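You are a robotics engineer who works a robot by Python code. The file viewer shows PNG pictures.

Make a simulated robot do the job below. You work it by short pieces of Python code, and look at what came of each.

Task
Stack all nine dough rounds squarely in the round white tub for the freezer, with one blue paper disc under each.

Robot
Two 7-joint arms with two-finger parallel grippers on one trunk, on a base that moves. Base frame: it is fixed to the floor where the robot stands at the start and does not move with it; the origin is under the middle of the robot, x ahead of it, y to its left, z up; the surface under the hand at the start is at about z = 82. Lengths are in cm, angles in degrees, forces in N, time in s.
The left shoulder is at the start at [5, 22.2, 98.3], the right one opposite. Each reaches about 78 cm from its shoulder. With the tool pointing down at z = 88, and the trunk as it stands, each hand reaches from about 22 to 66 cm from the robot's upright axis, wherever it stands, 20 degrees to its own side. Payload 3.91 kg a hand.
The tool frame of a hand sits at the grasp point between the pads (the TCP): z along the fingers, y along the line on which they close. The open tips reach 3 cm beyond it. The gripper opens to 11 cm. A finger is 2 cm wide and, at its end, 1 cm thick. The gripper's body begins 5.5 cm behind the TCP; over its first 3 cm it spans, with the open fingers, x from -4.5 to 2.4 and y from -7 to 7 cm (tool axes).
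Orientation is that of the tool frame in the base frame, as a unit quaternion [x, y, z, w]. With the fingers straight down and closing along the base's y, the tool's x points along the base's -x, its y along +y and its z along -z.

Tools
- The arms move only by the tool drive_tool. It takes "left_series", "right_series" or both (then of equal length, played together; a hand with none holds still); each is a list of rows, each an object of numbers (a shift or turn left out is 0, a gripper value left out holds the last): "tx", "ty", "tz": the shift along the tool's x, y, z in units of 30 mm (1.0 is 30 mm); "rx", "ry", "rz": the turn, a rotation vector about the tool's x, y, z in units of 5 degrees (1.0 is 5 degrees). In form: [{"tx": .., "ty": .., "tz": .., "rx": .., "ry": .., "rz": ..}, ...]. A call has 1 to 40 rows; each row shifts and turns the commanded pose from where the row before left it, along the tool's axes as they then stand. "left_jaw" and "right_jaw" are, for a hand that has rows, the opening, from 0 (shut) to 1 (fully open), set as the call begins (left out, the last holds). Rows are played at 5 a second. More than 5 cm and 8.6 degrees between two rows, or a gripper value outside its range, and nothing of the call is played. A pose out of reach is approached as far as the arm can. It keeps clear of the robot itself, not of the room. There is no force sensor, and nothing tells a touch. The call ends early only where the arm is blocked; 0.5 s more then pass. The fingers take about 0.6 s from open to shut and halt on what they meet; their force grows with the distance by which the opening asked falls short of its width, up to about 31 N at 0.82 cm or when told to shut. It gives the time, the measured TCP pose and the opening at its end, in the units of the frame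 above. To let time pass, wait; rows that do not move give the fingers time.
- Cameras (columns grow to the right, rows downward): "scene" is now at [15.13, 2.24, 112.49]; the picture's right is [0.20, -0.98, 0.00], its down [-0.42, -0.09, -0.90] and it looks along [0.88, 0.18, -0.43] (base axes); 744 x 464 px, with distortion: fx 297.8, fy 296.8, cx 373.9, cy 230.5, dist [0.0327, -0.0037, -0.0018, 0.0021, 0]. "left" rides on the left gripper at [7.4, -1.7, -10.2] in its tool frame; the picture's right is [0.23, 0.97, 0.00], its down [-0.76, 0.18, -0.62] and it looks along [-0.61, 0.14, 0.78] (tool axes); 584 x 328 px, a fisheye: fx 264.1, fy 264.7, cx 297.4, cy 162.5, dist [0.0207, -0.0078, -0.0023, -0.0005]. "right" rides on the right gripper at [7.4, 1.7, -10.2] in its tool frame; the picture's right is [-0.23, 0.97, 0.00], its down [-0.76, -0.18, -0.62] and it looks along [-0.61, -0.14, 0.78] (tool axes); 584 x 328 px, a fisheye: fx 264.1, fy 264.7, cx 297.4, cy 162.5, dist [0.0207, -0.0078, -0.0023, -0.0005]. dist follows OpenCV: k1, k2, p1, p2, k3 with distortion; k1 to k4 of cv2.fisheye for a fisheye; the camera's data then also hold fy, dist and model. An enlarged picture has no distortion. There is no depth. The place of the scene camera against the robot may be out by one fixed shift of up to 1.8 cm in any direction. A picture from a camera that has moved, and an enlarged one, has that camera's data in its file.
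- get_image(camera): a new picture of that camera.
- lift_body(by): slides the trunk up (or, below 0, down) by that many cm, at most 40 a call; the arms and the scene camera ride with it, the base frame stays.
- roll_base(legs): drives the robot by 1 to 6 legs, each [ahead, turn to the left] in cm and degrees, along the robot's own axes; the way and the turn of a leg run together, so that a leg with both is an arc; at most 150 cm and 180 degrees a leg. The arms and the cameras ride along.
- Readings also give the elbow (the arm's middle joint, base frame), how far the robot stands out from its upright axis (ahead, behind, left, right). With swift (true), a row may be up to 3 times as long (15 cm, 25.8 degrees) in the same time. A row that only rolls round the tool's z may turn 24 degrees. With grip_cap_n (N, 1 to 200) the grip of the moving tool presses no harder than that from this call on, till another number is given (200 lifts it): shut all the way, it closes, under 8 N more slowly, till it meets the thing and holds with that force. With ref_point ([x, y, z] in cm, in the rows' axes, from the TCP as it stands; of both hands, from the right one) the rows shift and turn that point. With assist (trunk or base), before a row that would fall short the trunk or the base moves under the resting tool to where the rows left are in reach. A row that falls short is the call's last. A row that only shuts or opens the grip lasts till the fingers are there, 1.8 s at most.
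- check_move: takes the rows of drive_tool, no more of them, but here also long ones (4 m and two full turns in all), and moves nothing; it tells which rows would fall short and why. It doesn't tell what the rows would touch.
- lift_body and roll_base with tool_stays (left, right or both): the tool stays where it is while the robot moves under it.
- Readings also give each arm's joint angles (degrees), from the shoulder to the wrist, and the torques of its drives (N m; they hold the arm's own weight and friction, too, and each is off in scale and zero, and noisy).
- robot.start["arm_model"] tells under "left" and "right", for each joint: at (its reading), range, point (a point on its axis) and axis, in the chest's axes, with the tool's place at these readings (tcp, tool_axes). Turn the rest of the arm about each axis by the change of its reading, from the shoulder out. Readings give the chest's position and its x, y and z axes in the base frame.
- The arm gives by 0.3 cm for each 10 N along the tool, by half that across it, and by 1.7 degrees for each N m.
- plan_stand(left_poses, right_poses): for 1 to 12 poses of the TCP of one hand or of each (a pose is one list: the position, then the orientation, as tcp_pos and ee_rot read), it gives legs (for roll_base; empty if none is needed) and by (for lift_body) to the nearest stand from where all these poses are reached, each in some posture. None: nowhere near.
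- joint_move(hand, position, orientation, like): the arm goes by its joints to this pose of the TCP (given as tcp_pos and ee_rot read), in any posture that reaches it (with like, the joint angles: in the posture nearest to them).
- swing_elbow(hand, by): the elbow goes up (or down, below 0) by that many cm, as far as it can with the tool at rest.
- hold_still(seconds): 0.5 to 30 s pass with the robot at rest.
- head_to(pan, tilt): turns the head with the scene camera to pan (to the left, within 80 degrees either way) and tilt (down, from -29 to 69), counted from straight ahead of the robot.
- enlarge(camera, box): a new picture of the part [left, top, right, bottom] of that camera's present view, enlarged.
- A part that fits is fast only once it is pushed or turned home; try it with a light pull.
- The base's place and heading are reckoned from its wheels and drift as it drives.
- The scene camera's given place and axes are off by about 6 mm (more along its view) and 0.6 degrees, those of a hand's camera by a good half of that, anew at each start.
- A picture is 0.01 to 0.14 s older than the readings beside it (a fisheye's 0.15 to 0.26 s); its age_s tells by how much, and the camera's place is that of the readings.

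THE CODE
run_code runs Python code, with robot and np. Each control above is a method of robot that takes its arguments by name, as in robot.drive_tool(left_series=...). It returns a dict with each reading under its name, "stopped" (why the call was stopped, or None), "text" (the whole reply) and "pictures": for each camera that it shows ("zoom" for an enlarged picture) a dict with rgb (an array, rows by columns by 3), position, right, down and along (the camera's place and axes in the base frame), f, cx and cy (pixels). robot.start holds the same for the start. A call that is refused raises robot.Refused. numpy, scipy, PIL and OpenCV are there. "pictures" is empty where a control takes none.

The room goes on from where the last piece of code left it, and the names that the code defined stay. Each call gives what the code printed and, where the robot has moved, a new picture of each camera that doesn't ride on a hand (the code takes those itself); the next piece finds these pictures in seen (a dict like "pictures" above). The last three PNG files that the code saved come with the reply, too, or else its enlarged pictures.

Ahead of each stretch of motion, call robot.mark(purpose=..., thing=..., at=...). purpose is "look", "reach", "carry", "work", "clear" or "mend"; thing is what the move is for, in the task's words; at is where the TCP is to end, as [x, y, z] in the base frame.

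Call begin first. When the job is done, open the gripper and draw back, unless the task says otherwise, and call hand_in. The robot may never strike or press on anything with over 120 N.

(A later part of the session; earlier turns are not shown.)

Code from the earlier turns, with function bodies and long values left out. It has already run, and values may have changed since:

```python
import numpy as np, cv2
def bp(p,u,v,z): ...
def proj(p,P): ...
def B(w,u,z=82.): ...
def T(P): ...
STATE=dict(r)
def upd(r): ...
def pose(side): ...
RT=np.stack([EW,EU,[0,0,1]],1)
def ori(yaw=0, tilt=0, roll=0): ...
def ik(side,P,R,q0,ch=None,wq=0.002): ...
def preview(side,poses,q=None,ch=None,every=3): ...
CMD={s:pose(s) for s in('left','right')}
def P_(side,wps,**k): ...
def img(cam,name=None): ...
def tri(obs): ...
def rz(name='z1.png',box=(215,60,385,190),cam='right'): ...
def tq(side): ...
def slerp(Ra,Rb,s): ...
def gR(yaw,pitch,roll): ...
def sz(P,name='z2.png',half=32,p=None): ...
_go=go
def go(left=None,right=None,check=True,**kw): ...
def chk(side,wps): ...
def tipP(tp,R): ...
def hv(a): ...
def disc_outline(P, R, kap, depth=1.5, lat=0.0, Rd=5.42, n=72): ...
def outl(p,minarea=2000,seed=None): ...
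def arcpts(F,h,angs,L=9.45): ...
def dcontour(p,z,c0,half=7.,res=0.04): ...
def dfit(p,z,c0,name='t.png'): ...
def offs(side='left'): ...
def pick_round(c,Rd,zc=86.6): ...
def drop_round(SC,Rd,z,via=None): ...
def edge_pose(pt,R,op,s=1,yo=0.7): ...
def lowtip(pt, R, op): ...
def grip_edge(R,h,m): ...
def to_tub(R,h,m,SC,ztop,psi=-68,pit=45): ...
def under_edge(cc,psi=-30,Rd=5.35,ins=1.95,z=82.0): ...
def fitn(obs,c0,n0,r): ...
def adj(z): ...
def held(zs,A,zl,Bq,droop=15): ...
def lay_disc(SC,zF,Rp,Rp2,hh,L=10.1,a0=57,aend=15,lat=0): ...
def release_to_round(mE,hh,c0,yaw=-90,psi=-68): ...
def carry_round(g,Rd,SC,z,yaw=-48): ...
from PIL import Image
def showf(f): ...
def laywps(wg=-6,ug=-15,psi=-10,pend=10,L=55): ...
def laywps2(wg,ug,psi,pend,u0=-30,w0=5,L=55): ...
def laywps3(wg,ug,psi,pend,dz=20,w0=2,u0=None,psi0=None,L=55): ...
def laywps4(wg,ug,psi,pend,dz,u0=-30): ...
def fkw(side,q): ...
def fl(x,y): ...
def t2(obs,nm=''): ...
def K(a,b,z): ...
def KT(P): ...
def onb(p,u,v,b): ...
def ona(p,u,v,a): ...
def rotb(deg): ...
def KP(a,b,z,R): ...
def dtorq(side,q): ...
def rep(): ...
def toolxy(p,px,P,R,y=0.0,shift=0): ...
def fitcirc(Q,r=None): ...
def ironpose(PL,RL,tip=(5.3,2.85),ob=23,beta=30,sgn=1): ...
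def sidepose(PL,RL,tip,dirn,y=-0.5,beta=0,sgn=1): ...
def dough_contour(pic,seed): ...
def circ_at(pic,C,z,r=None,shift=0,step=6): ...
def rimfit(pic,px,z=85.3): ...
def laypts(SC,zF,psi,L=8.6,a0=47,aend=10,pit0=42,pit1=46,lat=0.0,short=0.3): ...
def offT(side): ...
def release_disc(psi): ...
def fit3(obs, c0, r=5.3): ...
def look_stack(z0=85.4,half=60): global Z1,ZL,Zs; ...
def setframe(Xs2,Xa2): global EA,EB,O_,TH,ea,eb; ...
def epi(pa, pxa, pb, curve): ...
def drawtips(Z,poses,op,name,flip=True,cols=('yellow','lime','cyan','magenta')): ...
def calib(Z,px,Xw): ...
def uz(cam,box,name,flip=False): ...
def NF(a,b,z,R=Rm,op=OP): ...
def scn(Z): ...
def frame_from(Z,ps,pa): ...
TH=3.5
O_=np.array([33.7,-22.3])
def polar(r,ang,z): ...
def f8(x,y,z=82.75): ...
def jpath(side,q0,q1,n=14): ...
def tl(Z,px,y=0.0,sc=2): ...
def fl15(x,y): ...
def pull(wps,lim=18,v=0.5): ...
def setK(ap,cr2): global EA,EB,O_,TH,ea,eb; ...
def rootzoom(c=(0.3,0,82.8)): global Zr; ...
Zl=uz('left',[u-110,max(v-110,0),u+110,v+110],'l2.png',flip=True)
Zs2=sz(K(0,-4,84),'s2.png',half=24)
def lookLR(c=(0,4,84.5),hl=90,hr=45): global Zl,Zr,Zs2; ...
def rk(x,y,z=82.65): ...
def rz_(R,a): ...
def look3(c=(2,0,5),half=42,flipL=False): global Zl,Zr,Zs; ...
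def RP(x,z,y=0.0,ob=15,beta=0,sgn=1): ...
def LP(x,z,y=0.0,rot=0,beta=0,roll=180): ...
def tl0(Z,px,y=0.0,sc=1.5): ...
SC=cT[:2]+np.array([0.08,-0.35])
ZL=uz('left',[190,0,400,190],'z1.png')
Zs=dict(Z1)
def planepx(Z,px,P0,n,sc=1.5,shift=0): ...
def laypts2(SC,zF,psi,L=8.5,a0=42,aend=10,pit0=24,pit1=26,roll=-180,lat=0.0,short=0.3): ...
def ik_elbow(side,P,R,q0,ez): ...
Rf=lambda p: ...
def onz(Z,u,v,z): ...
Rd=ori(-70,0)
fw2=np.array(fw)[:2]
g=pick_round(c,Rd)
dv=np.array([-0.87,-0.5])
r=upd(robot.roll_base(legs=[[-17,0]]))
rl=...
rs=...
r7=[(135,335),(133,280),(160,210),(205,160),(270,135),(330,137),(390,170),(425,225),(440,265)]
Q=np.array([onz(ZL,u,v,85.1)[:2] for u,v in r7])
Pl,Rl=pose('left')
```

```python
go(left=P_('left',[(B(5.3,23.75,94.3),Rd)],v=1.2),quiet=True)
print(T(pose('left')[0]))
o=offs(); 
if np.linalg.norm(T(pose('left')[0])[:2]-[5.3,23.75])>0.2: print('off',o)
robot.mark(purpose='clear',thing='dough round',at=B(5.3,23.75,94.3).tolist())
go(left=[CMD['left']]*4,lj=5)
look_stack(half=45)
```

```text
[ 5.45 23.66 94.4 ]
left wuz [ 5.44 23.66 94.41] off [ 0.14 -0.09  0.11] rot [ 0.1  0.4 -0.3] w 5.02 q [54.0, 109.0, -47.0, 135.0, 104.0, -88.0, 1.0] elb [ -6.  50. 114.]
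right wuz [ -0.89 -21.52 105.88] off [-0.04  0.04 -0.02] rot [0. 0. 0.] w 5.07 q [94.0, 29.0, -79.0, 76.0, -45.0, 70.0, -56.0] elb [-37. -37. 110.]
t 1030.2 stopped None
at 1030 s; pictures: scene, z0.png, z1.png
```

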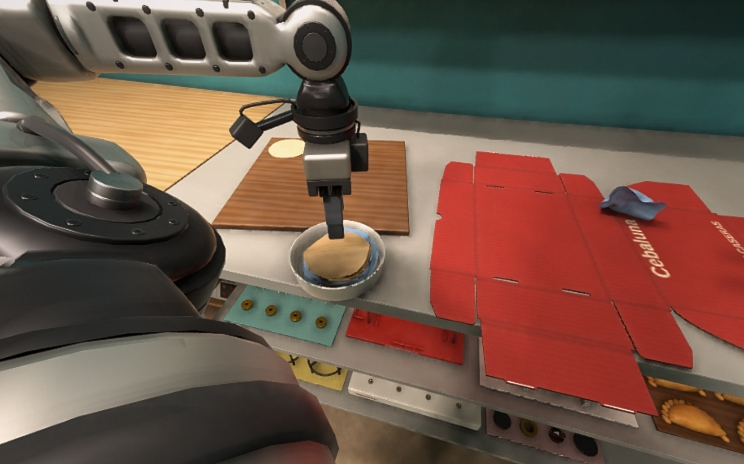

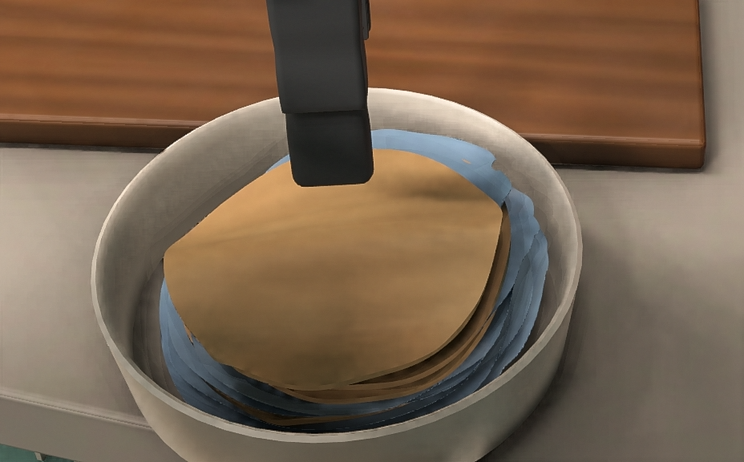

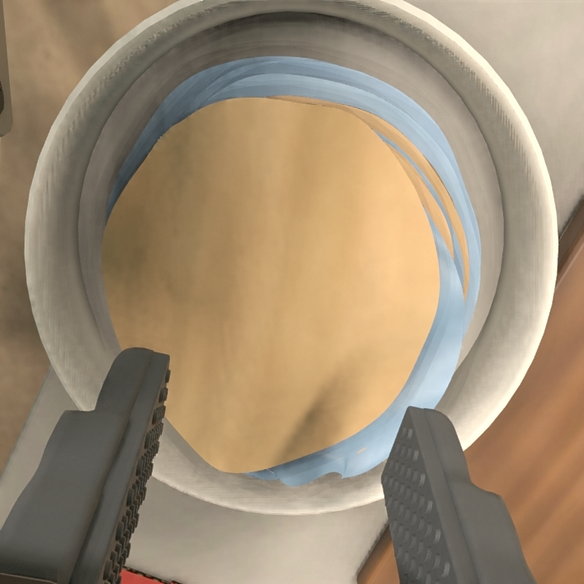

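```python
ro=[(164,255),(200,222),(250,183),(288,162),(375,151),(420,154),(460,177),(500,207),(497,250),(480,300),(450,335),(400,365),(340,385),(280,390),(230,368),(190,335),(168,290)]
rl=[(103,260),(108,215),(140,165),(175,124),(230,98),(290,99),(350,110),(395,155),(425,215),(440,290),(425,345),(400,395),(350,440),(290,462),(228,472),(195,452),(168,422),(120,345)]
print(fit3([(Zs,ro),(ZL,rl)],[5.4,23.3,85.6],r=5.0))
for z in (85.4,85.7,86.0):
    print(z,fitcirc(np.array([onz(Zs,u,v,z)[:2] for u,v in ro]))[0],fitcirc(np.array([onz(ZL,u,v,z)[:2] for u,v in rl]))[0])
for a,b in (((164,255),(215,100)),((500,207),(228,472)),((493,160),(348,477))):
    X,e=tri([(Zs,*a),(ZL,*b)]); print(T(X).round(2),e)
Q=[]
for q,(i,j) in zip([(164,255),(200,222),(250,183),(288,162),(375,151),(420,154),(460,177),(500,207),(340,385),(280,390),(230,368),(190,335),(168,290)],[(3,7),(5,9),(6,10),(7,11),(9,13),(10,14),(11,15),(13,16),(0,2),(0,3),(0,4),(1,5),(2,6)]):
    X,e=epi(Zs,q,ZL,rl[i:j]); print(q,T(X).round(2),e)
```

```text
(array([ 4.69, 23.69, 85.47, -0.  ,  0.11]), 0.22)
85.4 [ 4.69 23.77  4.92] [ 4.79 23.37  5.04]
85.7 [ 4.42 23.65  4.88] [ 4.73 23.47  4.96]
86.0 [ 4.16 23.53  4.83] [ 4.68 23.58  4.89]
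[ 1.05 27.39 88.23] [[-3.0, 1.1], [0.7, 4.9]]
[ 6.1  19.07 87.31] [[-1.4, 1.5], [0.5, 2.0]]
[ 9.84 20.23 85.73] [[1.7, -2.1], [-0.8, -2.5]]
(164, 255) [ 2.43 28.19 86.67] 0.2
(200, 222) [ 5.25 28.5  85.23] 1.0
(250, 183) [ 7.15 27.58 85.37] 1.1
(288, 162) [ 8.26 26.7  85.5 ] 1.5
(375, 151) [ 9.35 24.12 85.59] 0.4
(420, 154) [ 9.2  22.53 85.96] 0.4
(460, 177) [ 9.53 21.33 84.92] 0.3
(500, 207) [ 7.02 19.28 86.44] 0.2
(340, 385) [ 0.2  22.1  85.26] 0.3
(280, 390) [-0.07 23.84 84.82] 1.2
(230, 368) [ 0.23 25.46 84.95] 0.6
(190, 335) [ 1.14 27.09 84.89] 0.3
(168, 290) [ 1.21 27.48 86.67] 3.9
at 1030 s; pictures: none, as the robot has not moved
```

```python
Z9a=sz(K(-2,1,84) if np.linalg.norm(K(0,0,82)[:2])>0 else None,'s.png',half=30)
```

```text
at 1030 s; pictures: s.png
```

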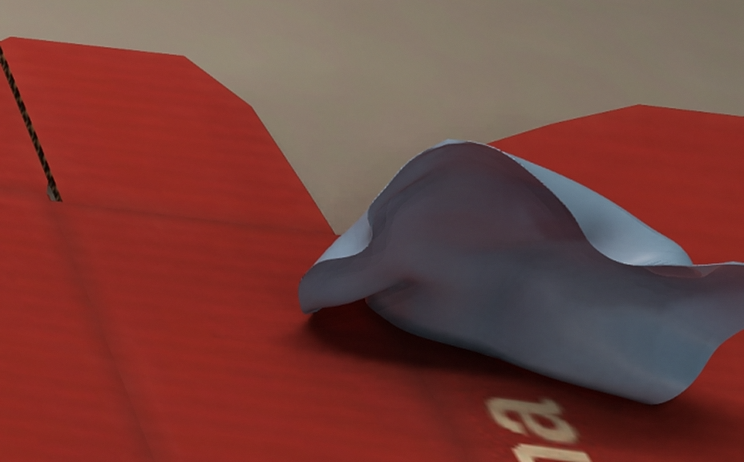

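```python
robot.mark(purpose='reach',thing='blue paper disc',at=K(-2,-3,88).tolist())
r=upd(robot.roll_base(legs=[[17,0]])); print(r['stopped'],STATE['robot x, y, heading'])
for s in CMD: CMD[s]=pose(s)
r=upd(robot.head_to(pan=12,tilt=36))
print(T(pose('left')[0]),T(pose('right')[0]))
Z9b=sz(K(-2,0.5,84.5),'s.png',half=36); Image.open('s.png').resize((1116,693),Image.BICUBIC).save('s.png')
pR=img('right'); print(proj(pR,K(-2,0.5,84.5))); Image.fromarray(pR['rgb']).save('r.png')
pL=img('left'); print(proj(pL,K(-2,0.5,84.5))); Image.fromarray(pL['rgb']).save('l.png')
```

```text
None [16.17, 3.51, -27.8]
[18.35 12.51 94.26] [ 12.14 -32.74 105.85]
[[384.37  58.1 ]]
[[260.27 285.97]]
at 1034 s; pictures: scene, s.png, r.png, l.png
```

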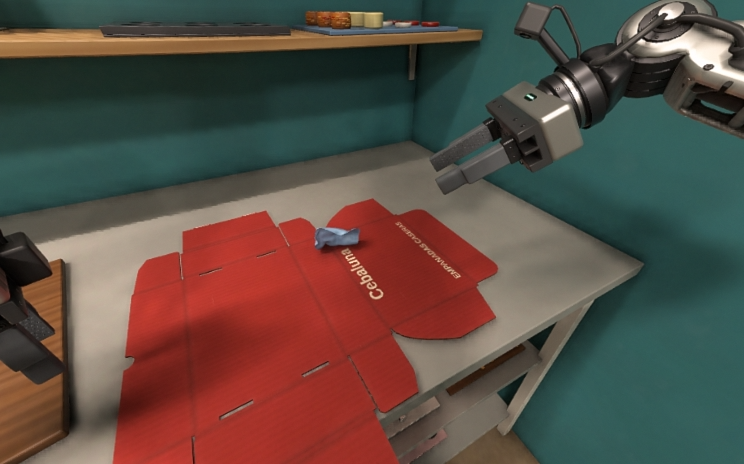

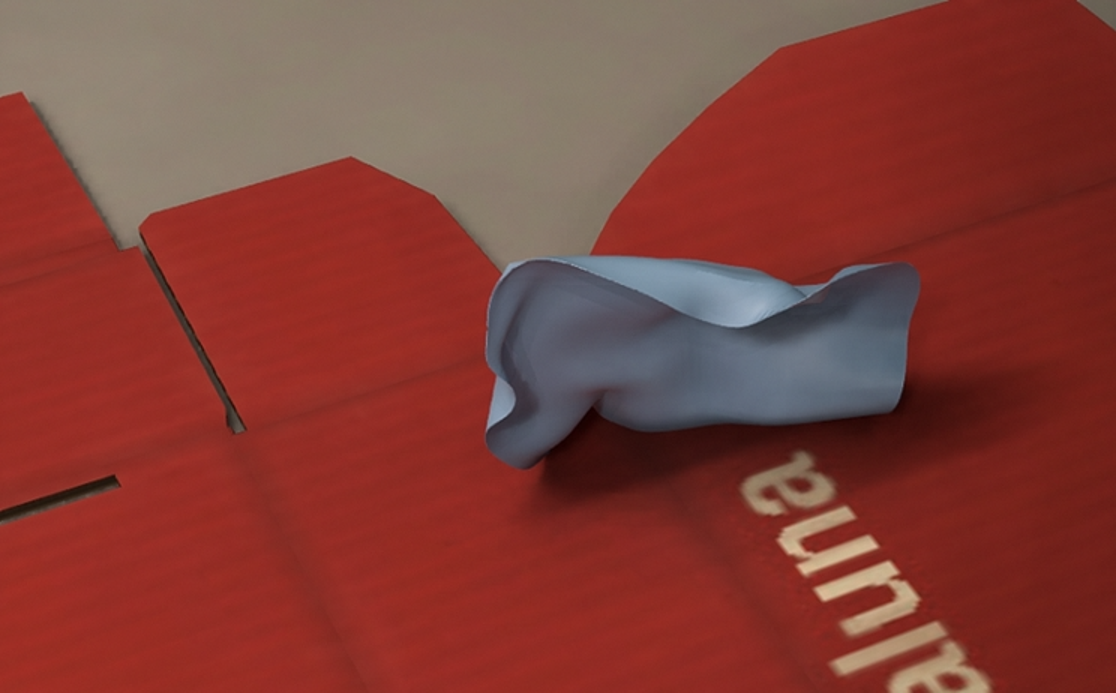

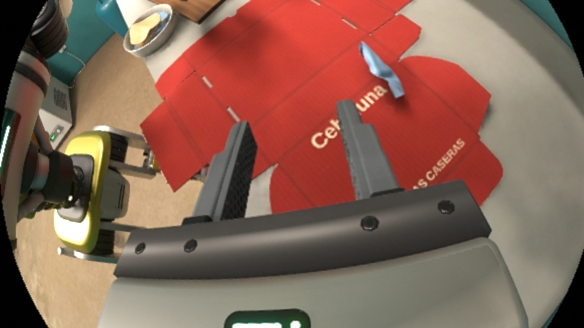

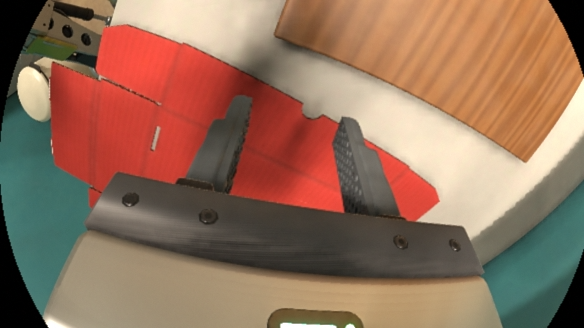

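```python
Zr=uz('right',[335,15,430,110],'r2.png'); Image.open('r2.png').resize((876,876),Image.BICUBIC).save('r2.png')
Zr0=uz('right',[270,0,510,240],'r3.png'); Image.open('r3.png').resize((876,876),Image.BICUBIC).save('r3.png')
print(T(np.array(Zr['position'])),T(np.array(Z9b['position'])),O_,TH)
```

```text
[ 11.53 -37.01 117.72] [-12.68  -8.02 119.95] [ 34.7  -20.56] 3.806489783578603
at 1034 s; pictures: r2.png, r3.png
```

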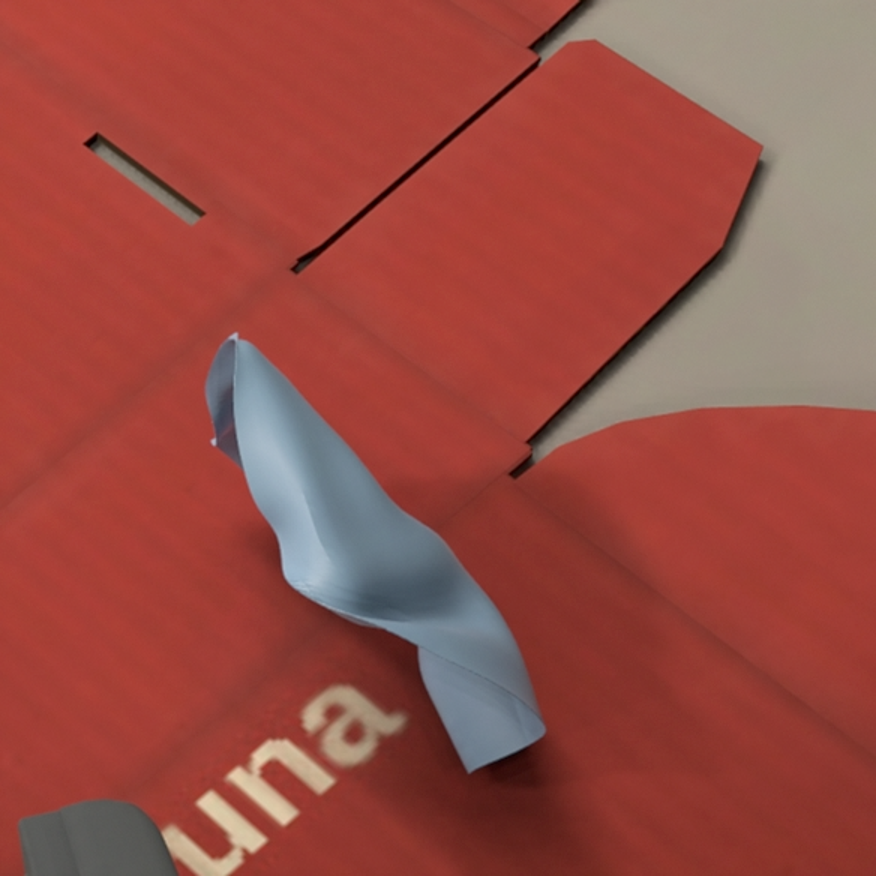

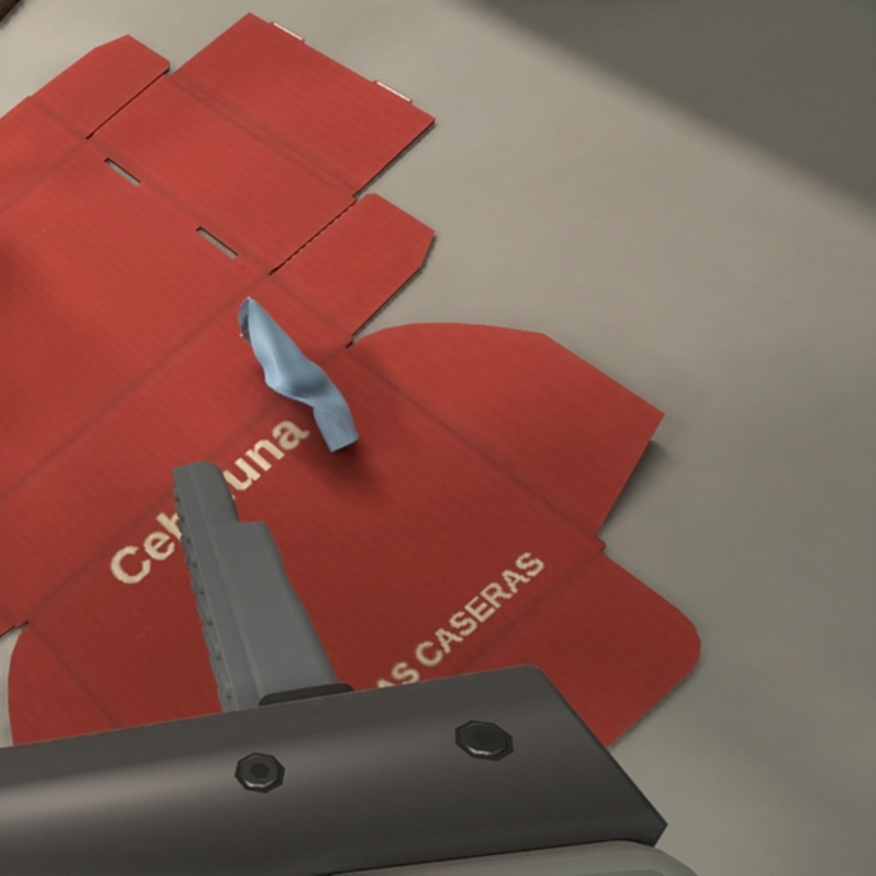

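```python
ap=bp(Zr,510/1.5,476/1.5,82.6); cr=bp(Zr0,600/1.5,537/1.5,82.6)
setK(ap,cr)
for nme,(u,v) in dict(slit2=(293,271),slitfar=(533,455),wallc=(532,449),hinge=(445,527),hinge2=(130,780),kink=(405,513),r1=(460,565),r2=(510,635),r3=(545,735)).items(): print(nme,rk(u,v,82.6))
# calibrate scene on blank features
f1=bp(Zr,293/1.5,271/1.5,82.6); f2=bp(Zr,762/1.5,147/1.5,82.6); f3=bp(Zr,200/1.5,212/1.5,82.6)
Zc,sh=calib(Z9b,[(240/1.5,432/1.5),(352/1.5,157/1.5),(117/1.5,478/1.5)],[f1,f2,f3]); print(sh)
for u,v in [(595,405),(630,428),(690,430),(740,425),(820,420),(890,413),(525,468)]: print('S on blank',(u,v),KT(bp(Zc,u/1.5,v/1.5,82.6)).round(2))
cr_=[(236,333),(245,340),(275,370),(330,430),(385,490),(405,513),(435,532),(460,565),(510,635),(545,735),(470,772),(420,670),(420,648),(380,628),(330,608),(290,583),(278,540),(250,490),(238,440),(236,333),(212,355),(205,390),(213,443),(243,468)]
cr_=[(u/1.5,v/1.5) for u,v in cr_]
for q,(i,j) in [((487,435),(19,24)),((525,468),(18,24)),((515,395),(18,24)),((487,345),(18,24)),((505,270),(17,21)),((550,260),(16,20)),((640,295),(15,19)),((735,325),(13,17)),((800,300),(11,15)),((850,270),(9,13)),((918,270),(8,12)),((895,410),(7,11))]:
    X,e=epi(Zc,(q[0]/1.5,q[1]/1.5),Zr,cr_[i:j]); print(q,KT(X).round(2),e,(proj(Zr,X)[0]*1.5).round(0))
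```

```text
[ 35.21 -22.19] 2.143671043861766
slit2 [ 0.81 -7.17 82.6 ]
slitfar [ 0.68 -0.02 82.6 ]
wallc [ 0.77 -0.14 82.6 ]
hinge [-1.77 -0.09 82.6 ]
hinge2 [-10.37  -0.4   82.6 ]
kink [-2.06 -0.93 82.6 ]
r1 [-2.22  0.79 82.6 ]
r2 [-2.75  2.67 82.6 ]
r3 [-3.95  4.77 82.6 ]
[-0.03  0.25 -0.09]
S on blank (595, 405) [-2.14 -0.64 82.6 ]
S on blank (630, 428) [-3.22 -0.32 82.6 ]
S on blank (690, 430) [-3.91  0.73 82.6 ]
S on blank (740, 425) [-4.29  1.69 82.6 ]
S on blank (820, 420) [-4.99  3.19 82.6 ]
S on blank (890, 413) [-5.52  4.56 82.6 ]
S on blank (525, 468) [-3.32 -2.68 82.6 ]
(487, 435) [-4.95 -3.83 85.08] 0.1 [213. 443.]
(525, 468) [-4.66 -3.27 84.06] 25.5 [240. 483.]
(515, 395) [-5.53 -3.35 86.26] 0.4 [212. 435.]
(487, 345) [-5.39 -3.7  87.49] 0.7 [208. 376.]
(505, 270) [-5.33 -3.14 88.98] 0.9 [236. 332.]
(550, 260) [-5.99 -2.48 89.37] 0.6 [236. 359.]
(640, 295) [-7.01 -1.19 88.74] 0.6 [243. 460.]
(735, 325) [-7.46  0.44 87.72] 0.2 [284. 564.]
(800, 300) [-7.64  1.74 87.9 ] 2.6 [330. 606.]
(850, 270) [-6.87  3.25 87.51] 10.0 [421. 642.]
(918, 270) [-5.73  5.23 86.16] 0.4 [536. 710.]
(895, 410) [-5.81  4.47 82.97] 6.5 [469. 776.]
at 1034 s; pictures: none, as the robot has not moved
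```

```python
Rp=gR(TH+6,66,90)
prs=KP(-19,0,82.7,Rp); hov=KP(-19,0,86,Rp)
pr=P_('right',[hov,prs],v=3); preview('right',pr,every=4); print(chk('right',pr))
print('cam',KT(prs[0]+Rp@np.array([7.4,1.7,-10.2])).round(1))
Rg=ori(TH-68,32)
pre=KP(-6.0,-7.0,90.5,Rg); grp=KP(-3.7,-1.6,83.9,Rg)
pl=P_('left',[pre,grp],v=3); q=preview('left',pl,every=4); print(chk('left',pl))
for hd,tl in ((-100,25),(-115,25),(-130,20),(-130,10),(-150,10),(-150,0),(-170,0)):
    out=[]
    for a in (1.5,5,8):
        qq,e,el=ik('left',*KP(a,0.3,83.2,ori(TH+hd,tl)),q); out.append((qq.round(0).tolist(),round(e,1)))
    print(hd,tl,out)
```

```text
0 [ 12.2 -32.3 105.2] [ 94.  30. -80.  79. -47.  67. -53.] 0.0 elbow [-24. -48. 110.]
4 [ 13.6 -27.8  97.1] [103.  26. -99.  95. -69.  47.  -9.] 0.0 elbow [-22. -47. 114.]
8 [ 14.9 -23.4  88.6] [ 108.    7. -114.   93.  -88.   47.   38.] 0.0 elbow [-15. -40. 116.]
10 [ 15.  -23.1  85.4] [ 105.    4. -117.   92.  -92.   45.   42.] 0.0 elbow [-14. -40. 115.]
every row is in reach
cam [-17.4   1.5  97.8]
0 [18.7 11.6 94.2] [ 54. 107. -46. 135. 103. -88.   2.] 0.0 elbow [  8.  39. 113.]
4 [22.8  0.7 93.7] [ 55.  84. -43. 128.  90. -88.  15.] 0.0 elbow [ 16.  33. 106.]
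8 [ 27.  -10.4  93.2] [ 58.  64. -47. 117.  74. -82.  19.] 0.0 elbow [ 20.  25. 101.]
12 [ 30.5 -18.7  87.2] [ 56.  49. -53. 100.  61. -72.  16.] 0.0 elbow [21. 18. 97.]
13 [ 30.8 -19.3  86.4] [ 56.  48. -53.  98.  61. -72.  16.] 0.0 elbow [21. 18. 97.]
every row is in reach
-100 25 [([66.0, 35.0, -51.0, 61.0, 77.0, -81.0, -40.0], np.float64(0.0)), ([70.0, 30.0, -50.0, 47.0, 76.0, -82.0, -49.0], np.float64(0.0)), ([76.0, 23.0, -48.0, 26.0, 74.0, -81.0, -61.0], np.float64(0.0))]
-115 25 [([69.0, 30.0, -50.0, 50.0, 79.0, -87.0, -60.0], np.float64(0.0)), ([76.0, 23.0, -48.0, 29.0, 76.0, -87.0, -73.0], np.float64(0.0)), ([83.0, 17.0, -46.0, 8.0, 72.0, -84.0, -85.0], np.float64(1.4))]
-130 20 [([75.0, 23.0, -52.0, 37.0, 76.0, -93.0, -79.0], np.float64(0.0)), ([83.0, 14.0, -49.0, 8.0, 70.0, -90.0, -95.0], np.float64(0.9)), ([84.0, 15.0, -50.0, 8.0, 70.0, -88.0, -96.0], np.float64(3.1))]
-130 10 [([77.0, 22.0, -58.0, 39.0, 71.0, -94.0, -74.0], np.float64(0.0)), ([85.0, 10.0, -54.0, 8.0, 65.0, -89.0, -91.0], np.float64(0.5)), ([85.0, 12.0, -54.0, 8.0, 65.0, -87.0, -93.0], np.float64(2.6))]
-150 10 [([80.0, 16.0, -58.0, 28.0, 70.0, -96.0, -99.0], np.float64(0.0)), ([85.0, 10.0, -55.0, 8.0, 65.0, -91.0, -111.0], np.float64(1.6)), ([85.0, 12.0, -56.0, 8.0, 65.0, -90.0, -112.0], np.float64(3.7))]
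-150 0 [([79.0, 19.0, -65.0, 39.0, 67.0, -95.0, -90.0], np.float64(0.0)), ([85.0, 7.0, -60.0, 8.0, 60.0, -89.0, -107.0], np.float64(0.4)), ([86.0, 8.0, -60.0, 8.0, 60.0, -87.0, -109.0], np.float64(2.4))]
-170 0 [([80.0, 19.0, -66.0, 39.0, 68.0, -95.0, -110.0], np.float64(0.0)), ([85.0, 7.0, -60.0, 8.0, 60.0, -89.0, -127.0], np.float64(0.4)), ([86.0, 9.0, -60.0, 8.0, 60.0, -87.0, -129.0], np.float64(2.4))]
at 1034 s; pictures: scene
```

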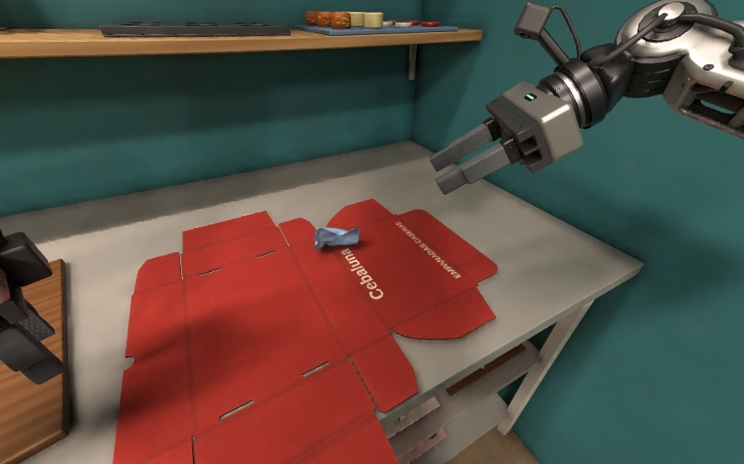

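```python
Rg=ori(TH-72,34)
pre=KP(-5.6,-8.0,85.3,Rg)
mid=(B(25,-3,93),slerp(CMD['left'][1],Rg,0.7))
pl=P_('left',[mid,pre],v=3,blend=3)
pr=P_('right',[KP(-19,0,84.5,Rp)],v=3)
n=max(len(pl),len(pr)); pl=P_('left',[mid,pre],n=n,v=3,blend=3); pr=P_('right',[KP(-19,0,84.5,Rp)],n=n,v=3)
go(left=pl,right=pr,lj=4.5,rj=6)
lookLR(c=(-3,-1,85),hl=75,hr=70)
```

```text
left wuz [ 28.68 -12.93  87.94] off [-0.06 -0.11  0.15] rot [0.  0.1 0.2] w 4.49 q [49.0, 62.0, -48.0, 112.0, 68.0, -68.0, 13.0] elb [19. 25. 99.]
right wuz [ 14.9  -23.06  87.35] off [-0.11  0.    0.11] rot [ 0.1  0.3 -0.1] w 5.97 q [108.0, 4.0, -117.0, 93.0, -89.0, 45.0, 42.0] elb [-14. -39. 116.]
t 1037.2 stopped None
at 1037 s; pictures: scene, l2.png, r2.png, s2.png
```

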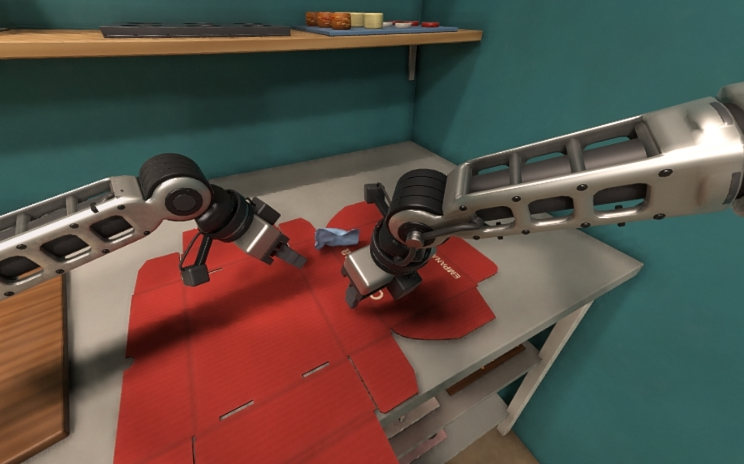

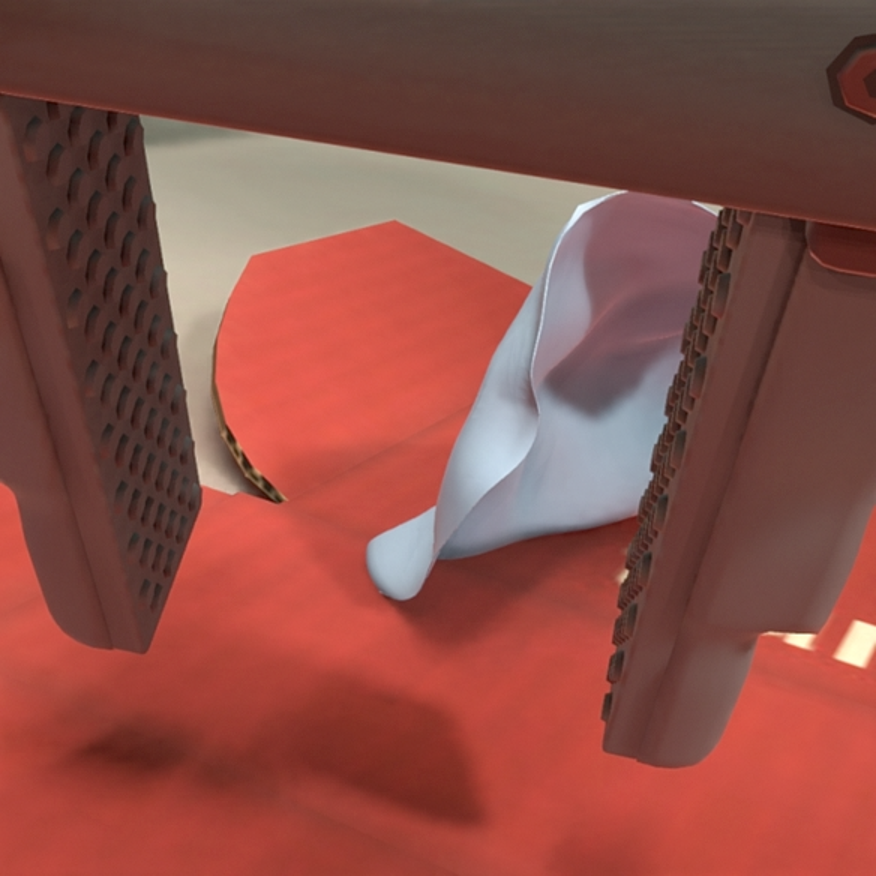

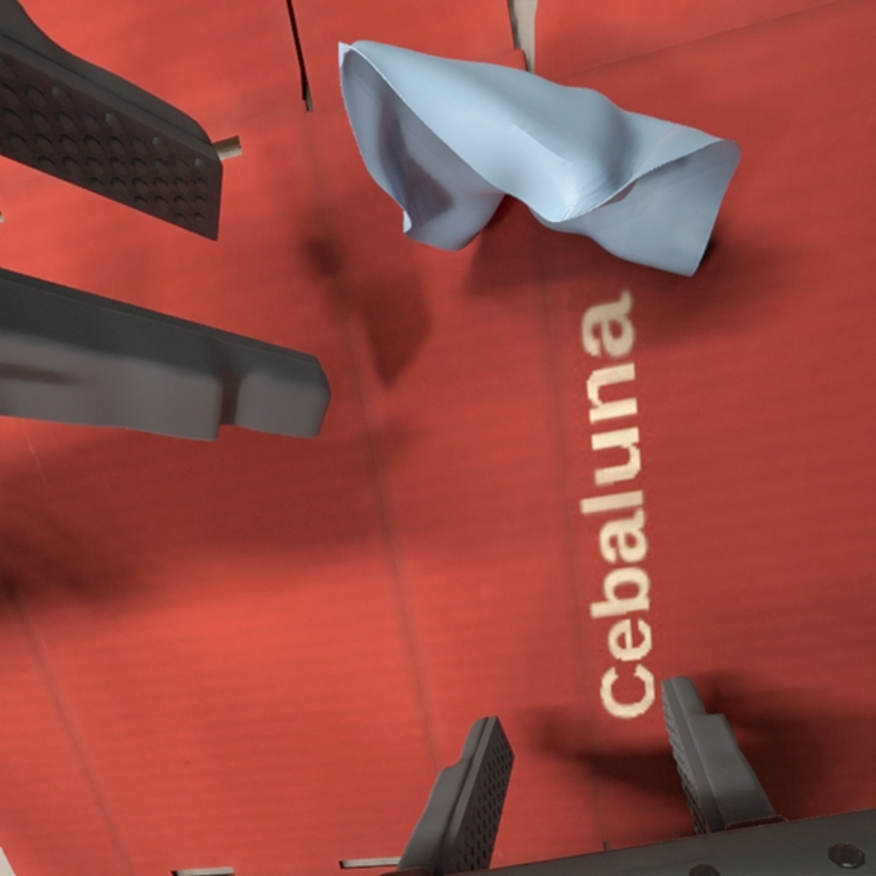

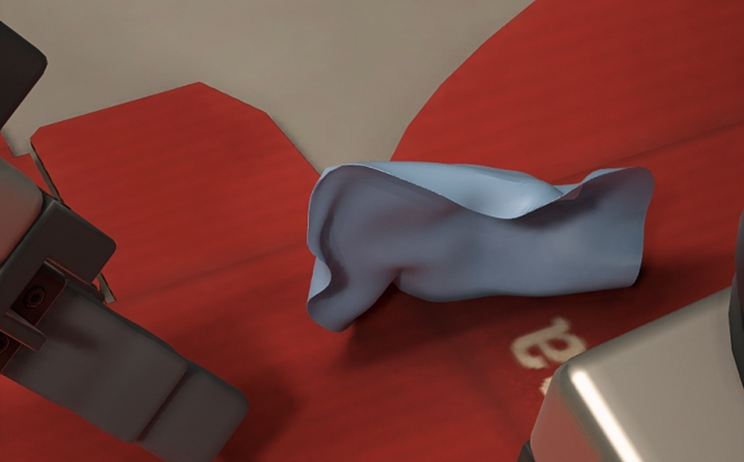

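```python
apL=bp(Zl,*fl15(286,501),82.6); print('apex from left',KT(apL).round(2))
print('right: hinge',rk(545,300,82.6),rk(575,560,82.6),rk(600,850,82.6),'slit2',rk(307,110,82.6),'flapcrease',rk(870,15,82.6))
cl=[(380,592),(395,600),(415,595),(435,553),(460,520),(490,490),(520,462),(538,425),(530,385),(538,330),(550,265),(575,220),(622,192)]
cl=[fl15(*q) for q in cl]
for q in [(458,250),(430,245),(405,234),(409,220),(385,190),(357,140),(343,90),(345,55),(360,50)]:
    X,e=epi(Zr,(q[0]/1.5,q[1]/1.5),Zl,cl); print(q,KT(X).round(2),e,((583.5-proj(Zl,X)[0])*1.5).round(0),(proj(Zs2,X)[0]).round(0))
for q in [(380,592),(367,555),(435,508),(445,558),(520,540),(635,518)]: print('on blank',q,KT(bp(Zl,*fl15(*q),82.6)).round(2))
for q in [(505,195),(550,228),(590,240),(615,260),(693,275)]: print('R on blank',q,rk(*q,82.6))
```

```text
apex from left [ 0.03  0.16 82.6 ]
right: hinge [-5.27 -0.08 82.6 ] [-13.21   0.03  82.6 ] [-25.17  -0.18  82.6 ] slit2 [ 0.75 -7.   82.6 ] flapcrease [-0.62  9.78 82.6 ]
(458, 250) [-3.89 -2.64 83.17] 4.9 [417. 597.] [337. 332.]
(430, 245) [-3.89 -3.44 83.44] 0.1 [393. 599.] [306. 334.]
(405, 234) [-4.73 -3.67 84.88] 0.1 [455. 527.] [303. 310.]
(409, 220) [-5.28 -3.16 85.82] 0.2 [520. 462.] [327. 286.]
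(385, 190) [-5.4  -3.33 86.71] 0.6 [534. 403.] [318. 261.]
(357, 140) [-5.34 -3.42 87.65] 0.8 [538. 333.] [309. 230.]
(343, 90) [-5.27 -3.23 88.36] 0.1 [548. 275.] [312. 201.]
(345, 55) [-5.29 -2.86 88.81] 0.6 [566. 236.] [325. 181.]
(360, 50) [-5.17 -2.59 88.7 ] 0.5 [564. 240.] [335. 179.]
on blank (380, 592) [-2.9 -1.8 82.6]
on blank (367, 555) [-2.1  -0.77 82.6 ]
on blank (435, 508) [-2.04  1.82 82.6 ]
on blank (445, 558) [-3.11  0.04 82.6 ]
on blank (520, 540) [-3.76  1.64 82.6 ]
on blank (635, 518) [-4.97  4.13 82.6 ]
R on blank (505, 195) [-2.42 -1.01 82.6 ]
R on blank (550, 228) [-3.48  0.32 82.6 ]
R on blank (590, 240) [-4.01  1.57 82.6 ]
R on blank (615, 260) [-4.64  2.32 82.6 ]
R on blank (693, 275) [-5.45  4.75 82.6 ]
at 1037 s; pictures: none, as the robot has not moved
```

```python
T0r=tq('right')
Rg=ori(TH-70,34)
o=offT('left')
gp=KP(-3.6,-1.75,83.55,Rg); gp=(gp[0]-RT@o,Rg)
go(left=P_('left',[KP(-4.6,-4.6,84.3,Rg),gp],v=1.6,blend=1),quiet=True)
T0l=tq('left')
robot.mark(purpose='work',thing='carton blank (hold it down)',at=KP(-19,0,83,Rp)[0].tolist())
_go(right=P_('right',[KP(-19,0,81.5,Rp)],v=1.0),quiet=True)
rep()
lookLR(c=(-2.5,-1,84.5),hl=80,hr=50)
```

```text
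L tip [-3.71 -2.08 83.68] off [-0.18  0.23  0.28] w 4.49 F [-0. -0.  0.] | R off [0.09 0.15 1.2 ] F [-1.5  0.2 18.3]
at 1040 s; pictures: scene, l2.png, r2.png, s2.png
```

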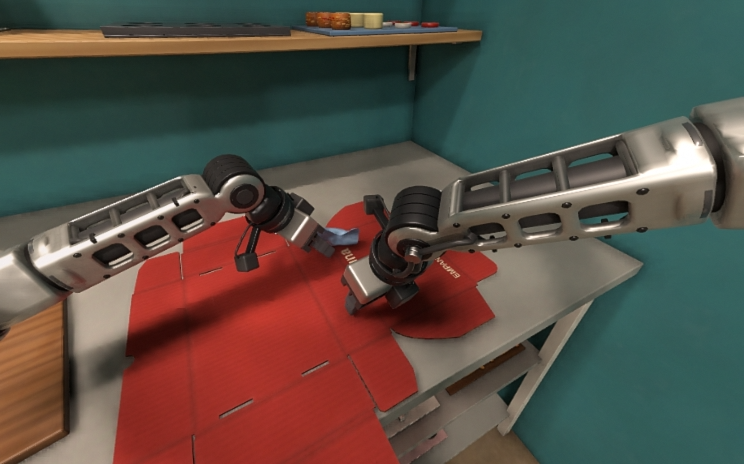

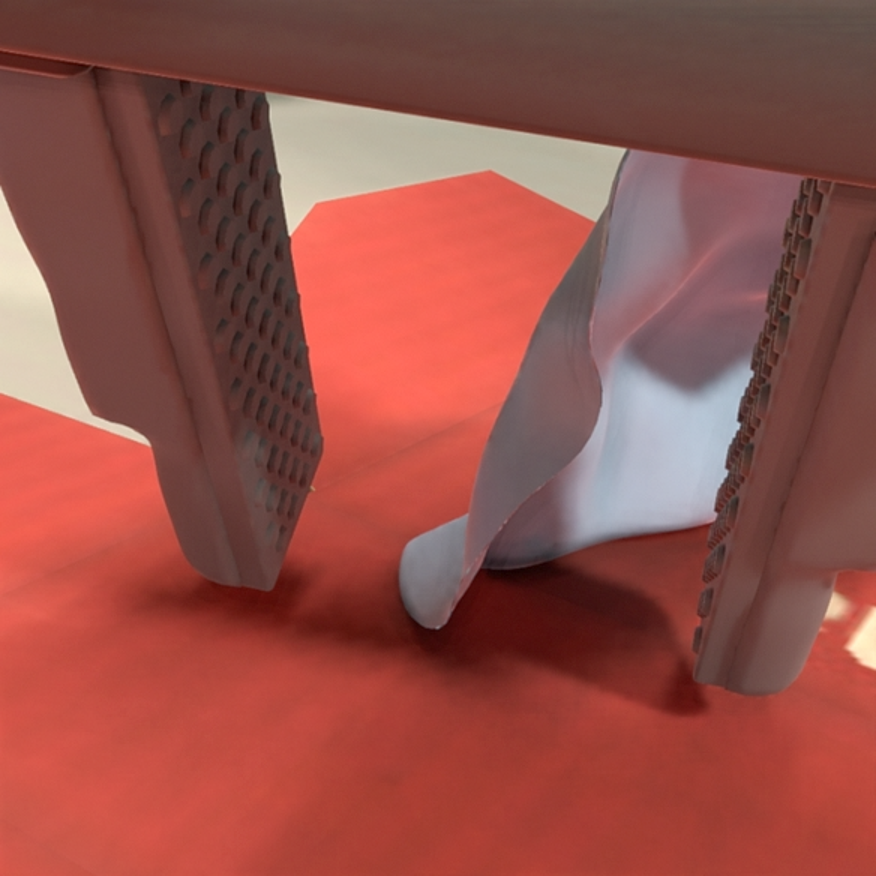

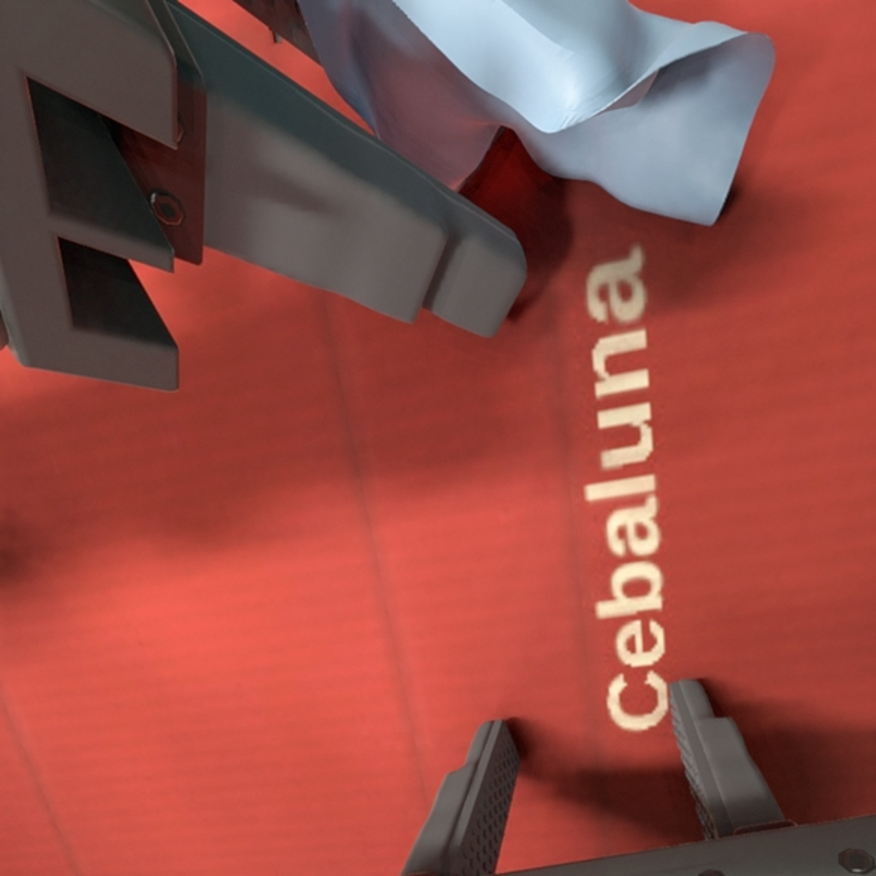

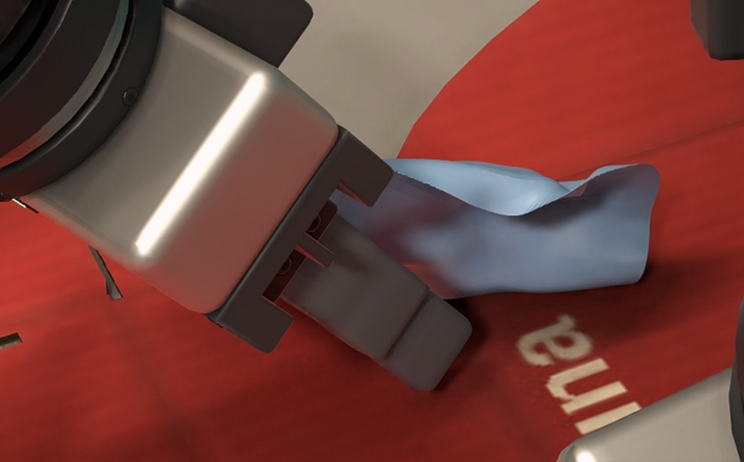

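```python
_go(right=P_('right',[KP(-19,0,80.7,Rp)],v=1.0),quiet=True)
robot.mark(purpose='mend',thing='blue paper disc',at=K(5,-1,86).tolist())
o=offT('left')
def KL(a,b,z,hd,tl=34):
    R=ori(TH+hd,tl); P,R=KP(a,b,z,R); return (P-RT@o,R)
_go(left=[KL(-3.55,-1.75,83.55,-70)]*2,lj=0,cap=200,quiet=True)
upd(robot.hold_still(seconds=0.5)); rep()
_go(left=P_('left',[KL(-2.2,-1.9,83.45,-78,32),KL(-0.9,-1.3,83.35,-88,30),KL(-0.2,-0.6,83.3,-96,28)],v=0.7,blend=0.5),quiet=True); rep()
lookLR(c=(-1.5,0,84.5),hl=80,hr=50)
```

```text
L tip [-3.51 -1.57 83.61] off [-0.2   0.06  0.32] w 0.15 F [-1.1  2.   0.5] | R off [0.08 0.16 1.99] F [ 0.2  1.9 28.2]
L tip [-0.21 -0.41 83.31] off [-0.22  0.04  0.28] w 0.15 F [-3.7  2.3 -2.9] | R off [0.11 0.14 1.99] F [ 0.4  1.9 28.4]
at 1046 s; pictures: scene, l2.png, r2.png, s2.png
```

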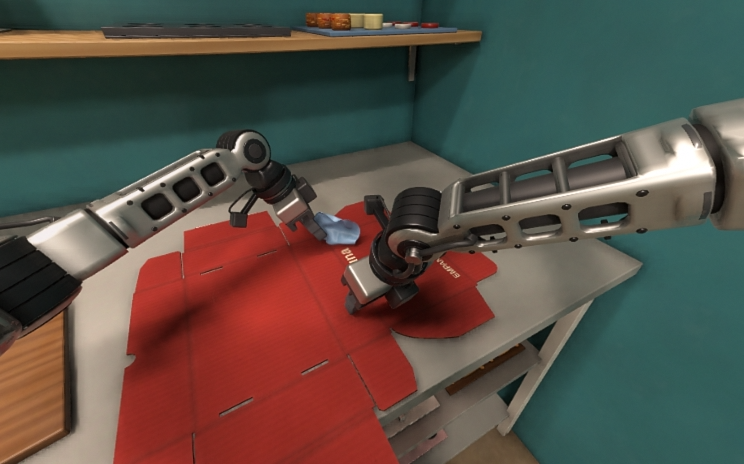

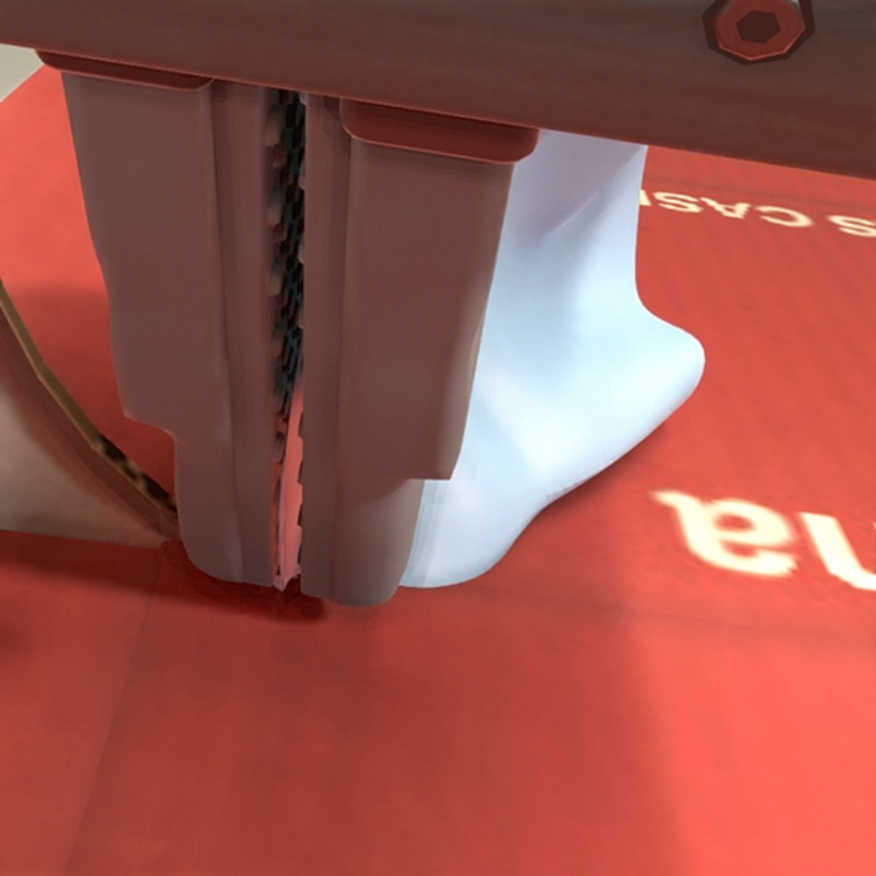

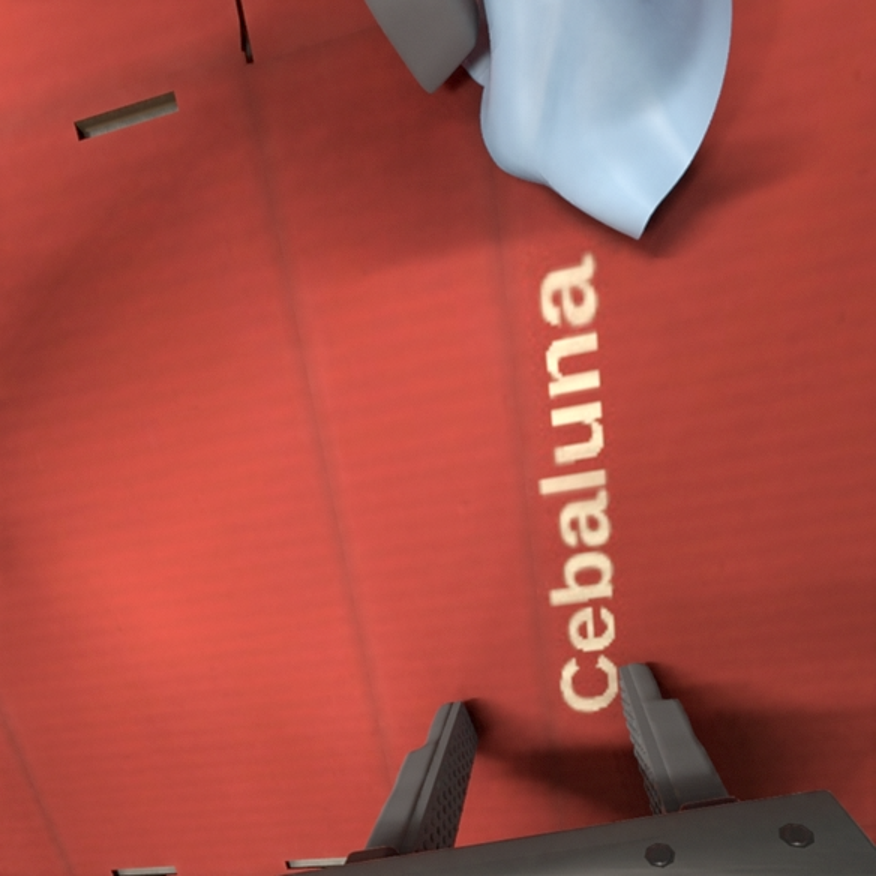

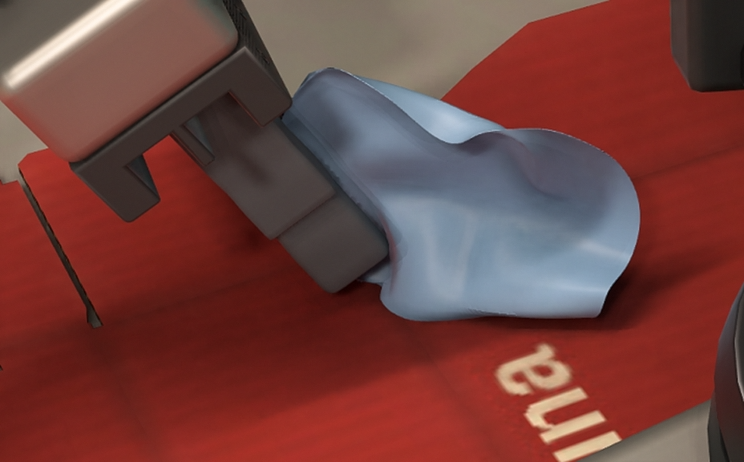

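```python
pull([KL(0.6,-0.3,83.3,-98,28),KL(1.4,-0.15,83.3,-100,27),KL(2.2,0.0,83.3,-100,27),KL(3.0,0.15,83.3,-100,26)],lim=20,v=0.5)
lookLR(c=(0,0,84),hl=80,hr=50)
```

```text
L tip [ 0.62 -0.23 83.22] off [-0.22  0.15  0.2 ] w 0.16 F [-4.9  4.6 -3.3] | R off [0.27 0.01 1.94] F [ 1.5  1.4 28.8]
L tip [ 1.11  0.03 83.15] off [-0.5   0.03  0.11] w 0.16 F [-9.   6.2 -4.8] | R off [0.31 0.   1.94] F [ 2.2  1.4 28.6]
L tip [ 1.84  0.08 83.04] off [-0.56  0.11  0.01] w 0.16 F [-12.8   7.1  -5.5] | R off [ 0.62 -0.02  1.95] F [ 8.8  2.3 26.2]
L tip [ 2.67  0.33 83.16] off [-0.53  0.02  0.13] w 0.16 F [-11.    5.6  -5.4] | R off [ 0.65 -0.03  1.95] F [ 9.9  2.6 26.2]
at 1057 s; pictures: scene, l2.png, r2.png, s2.png
```

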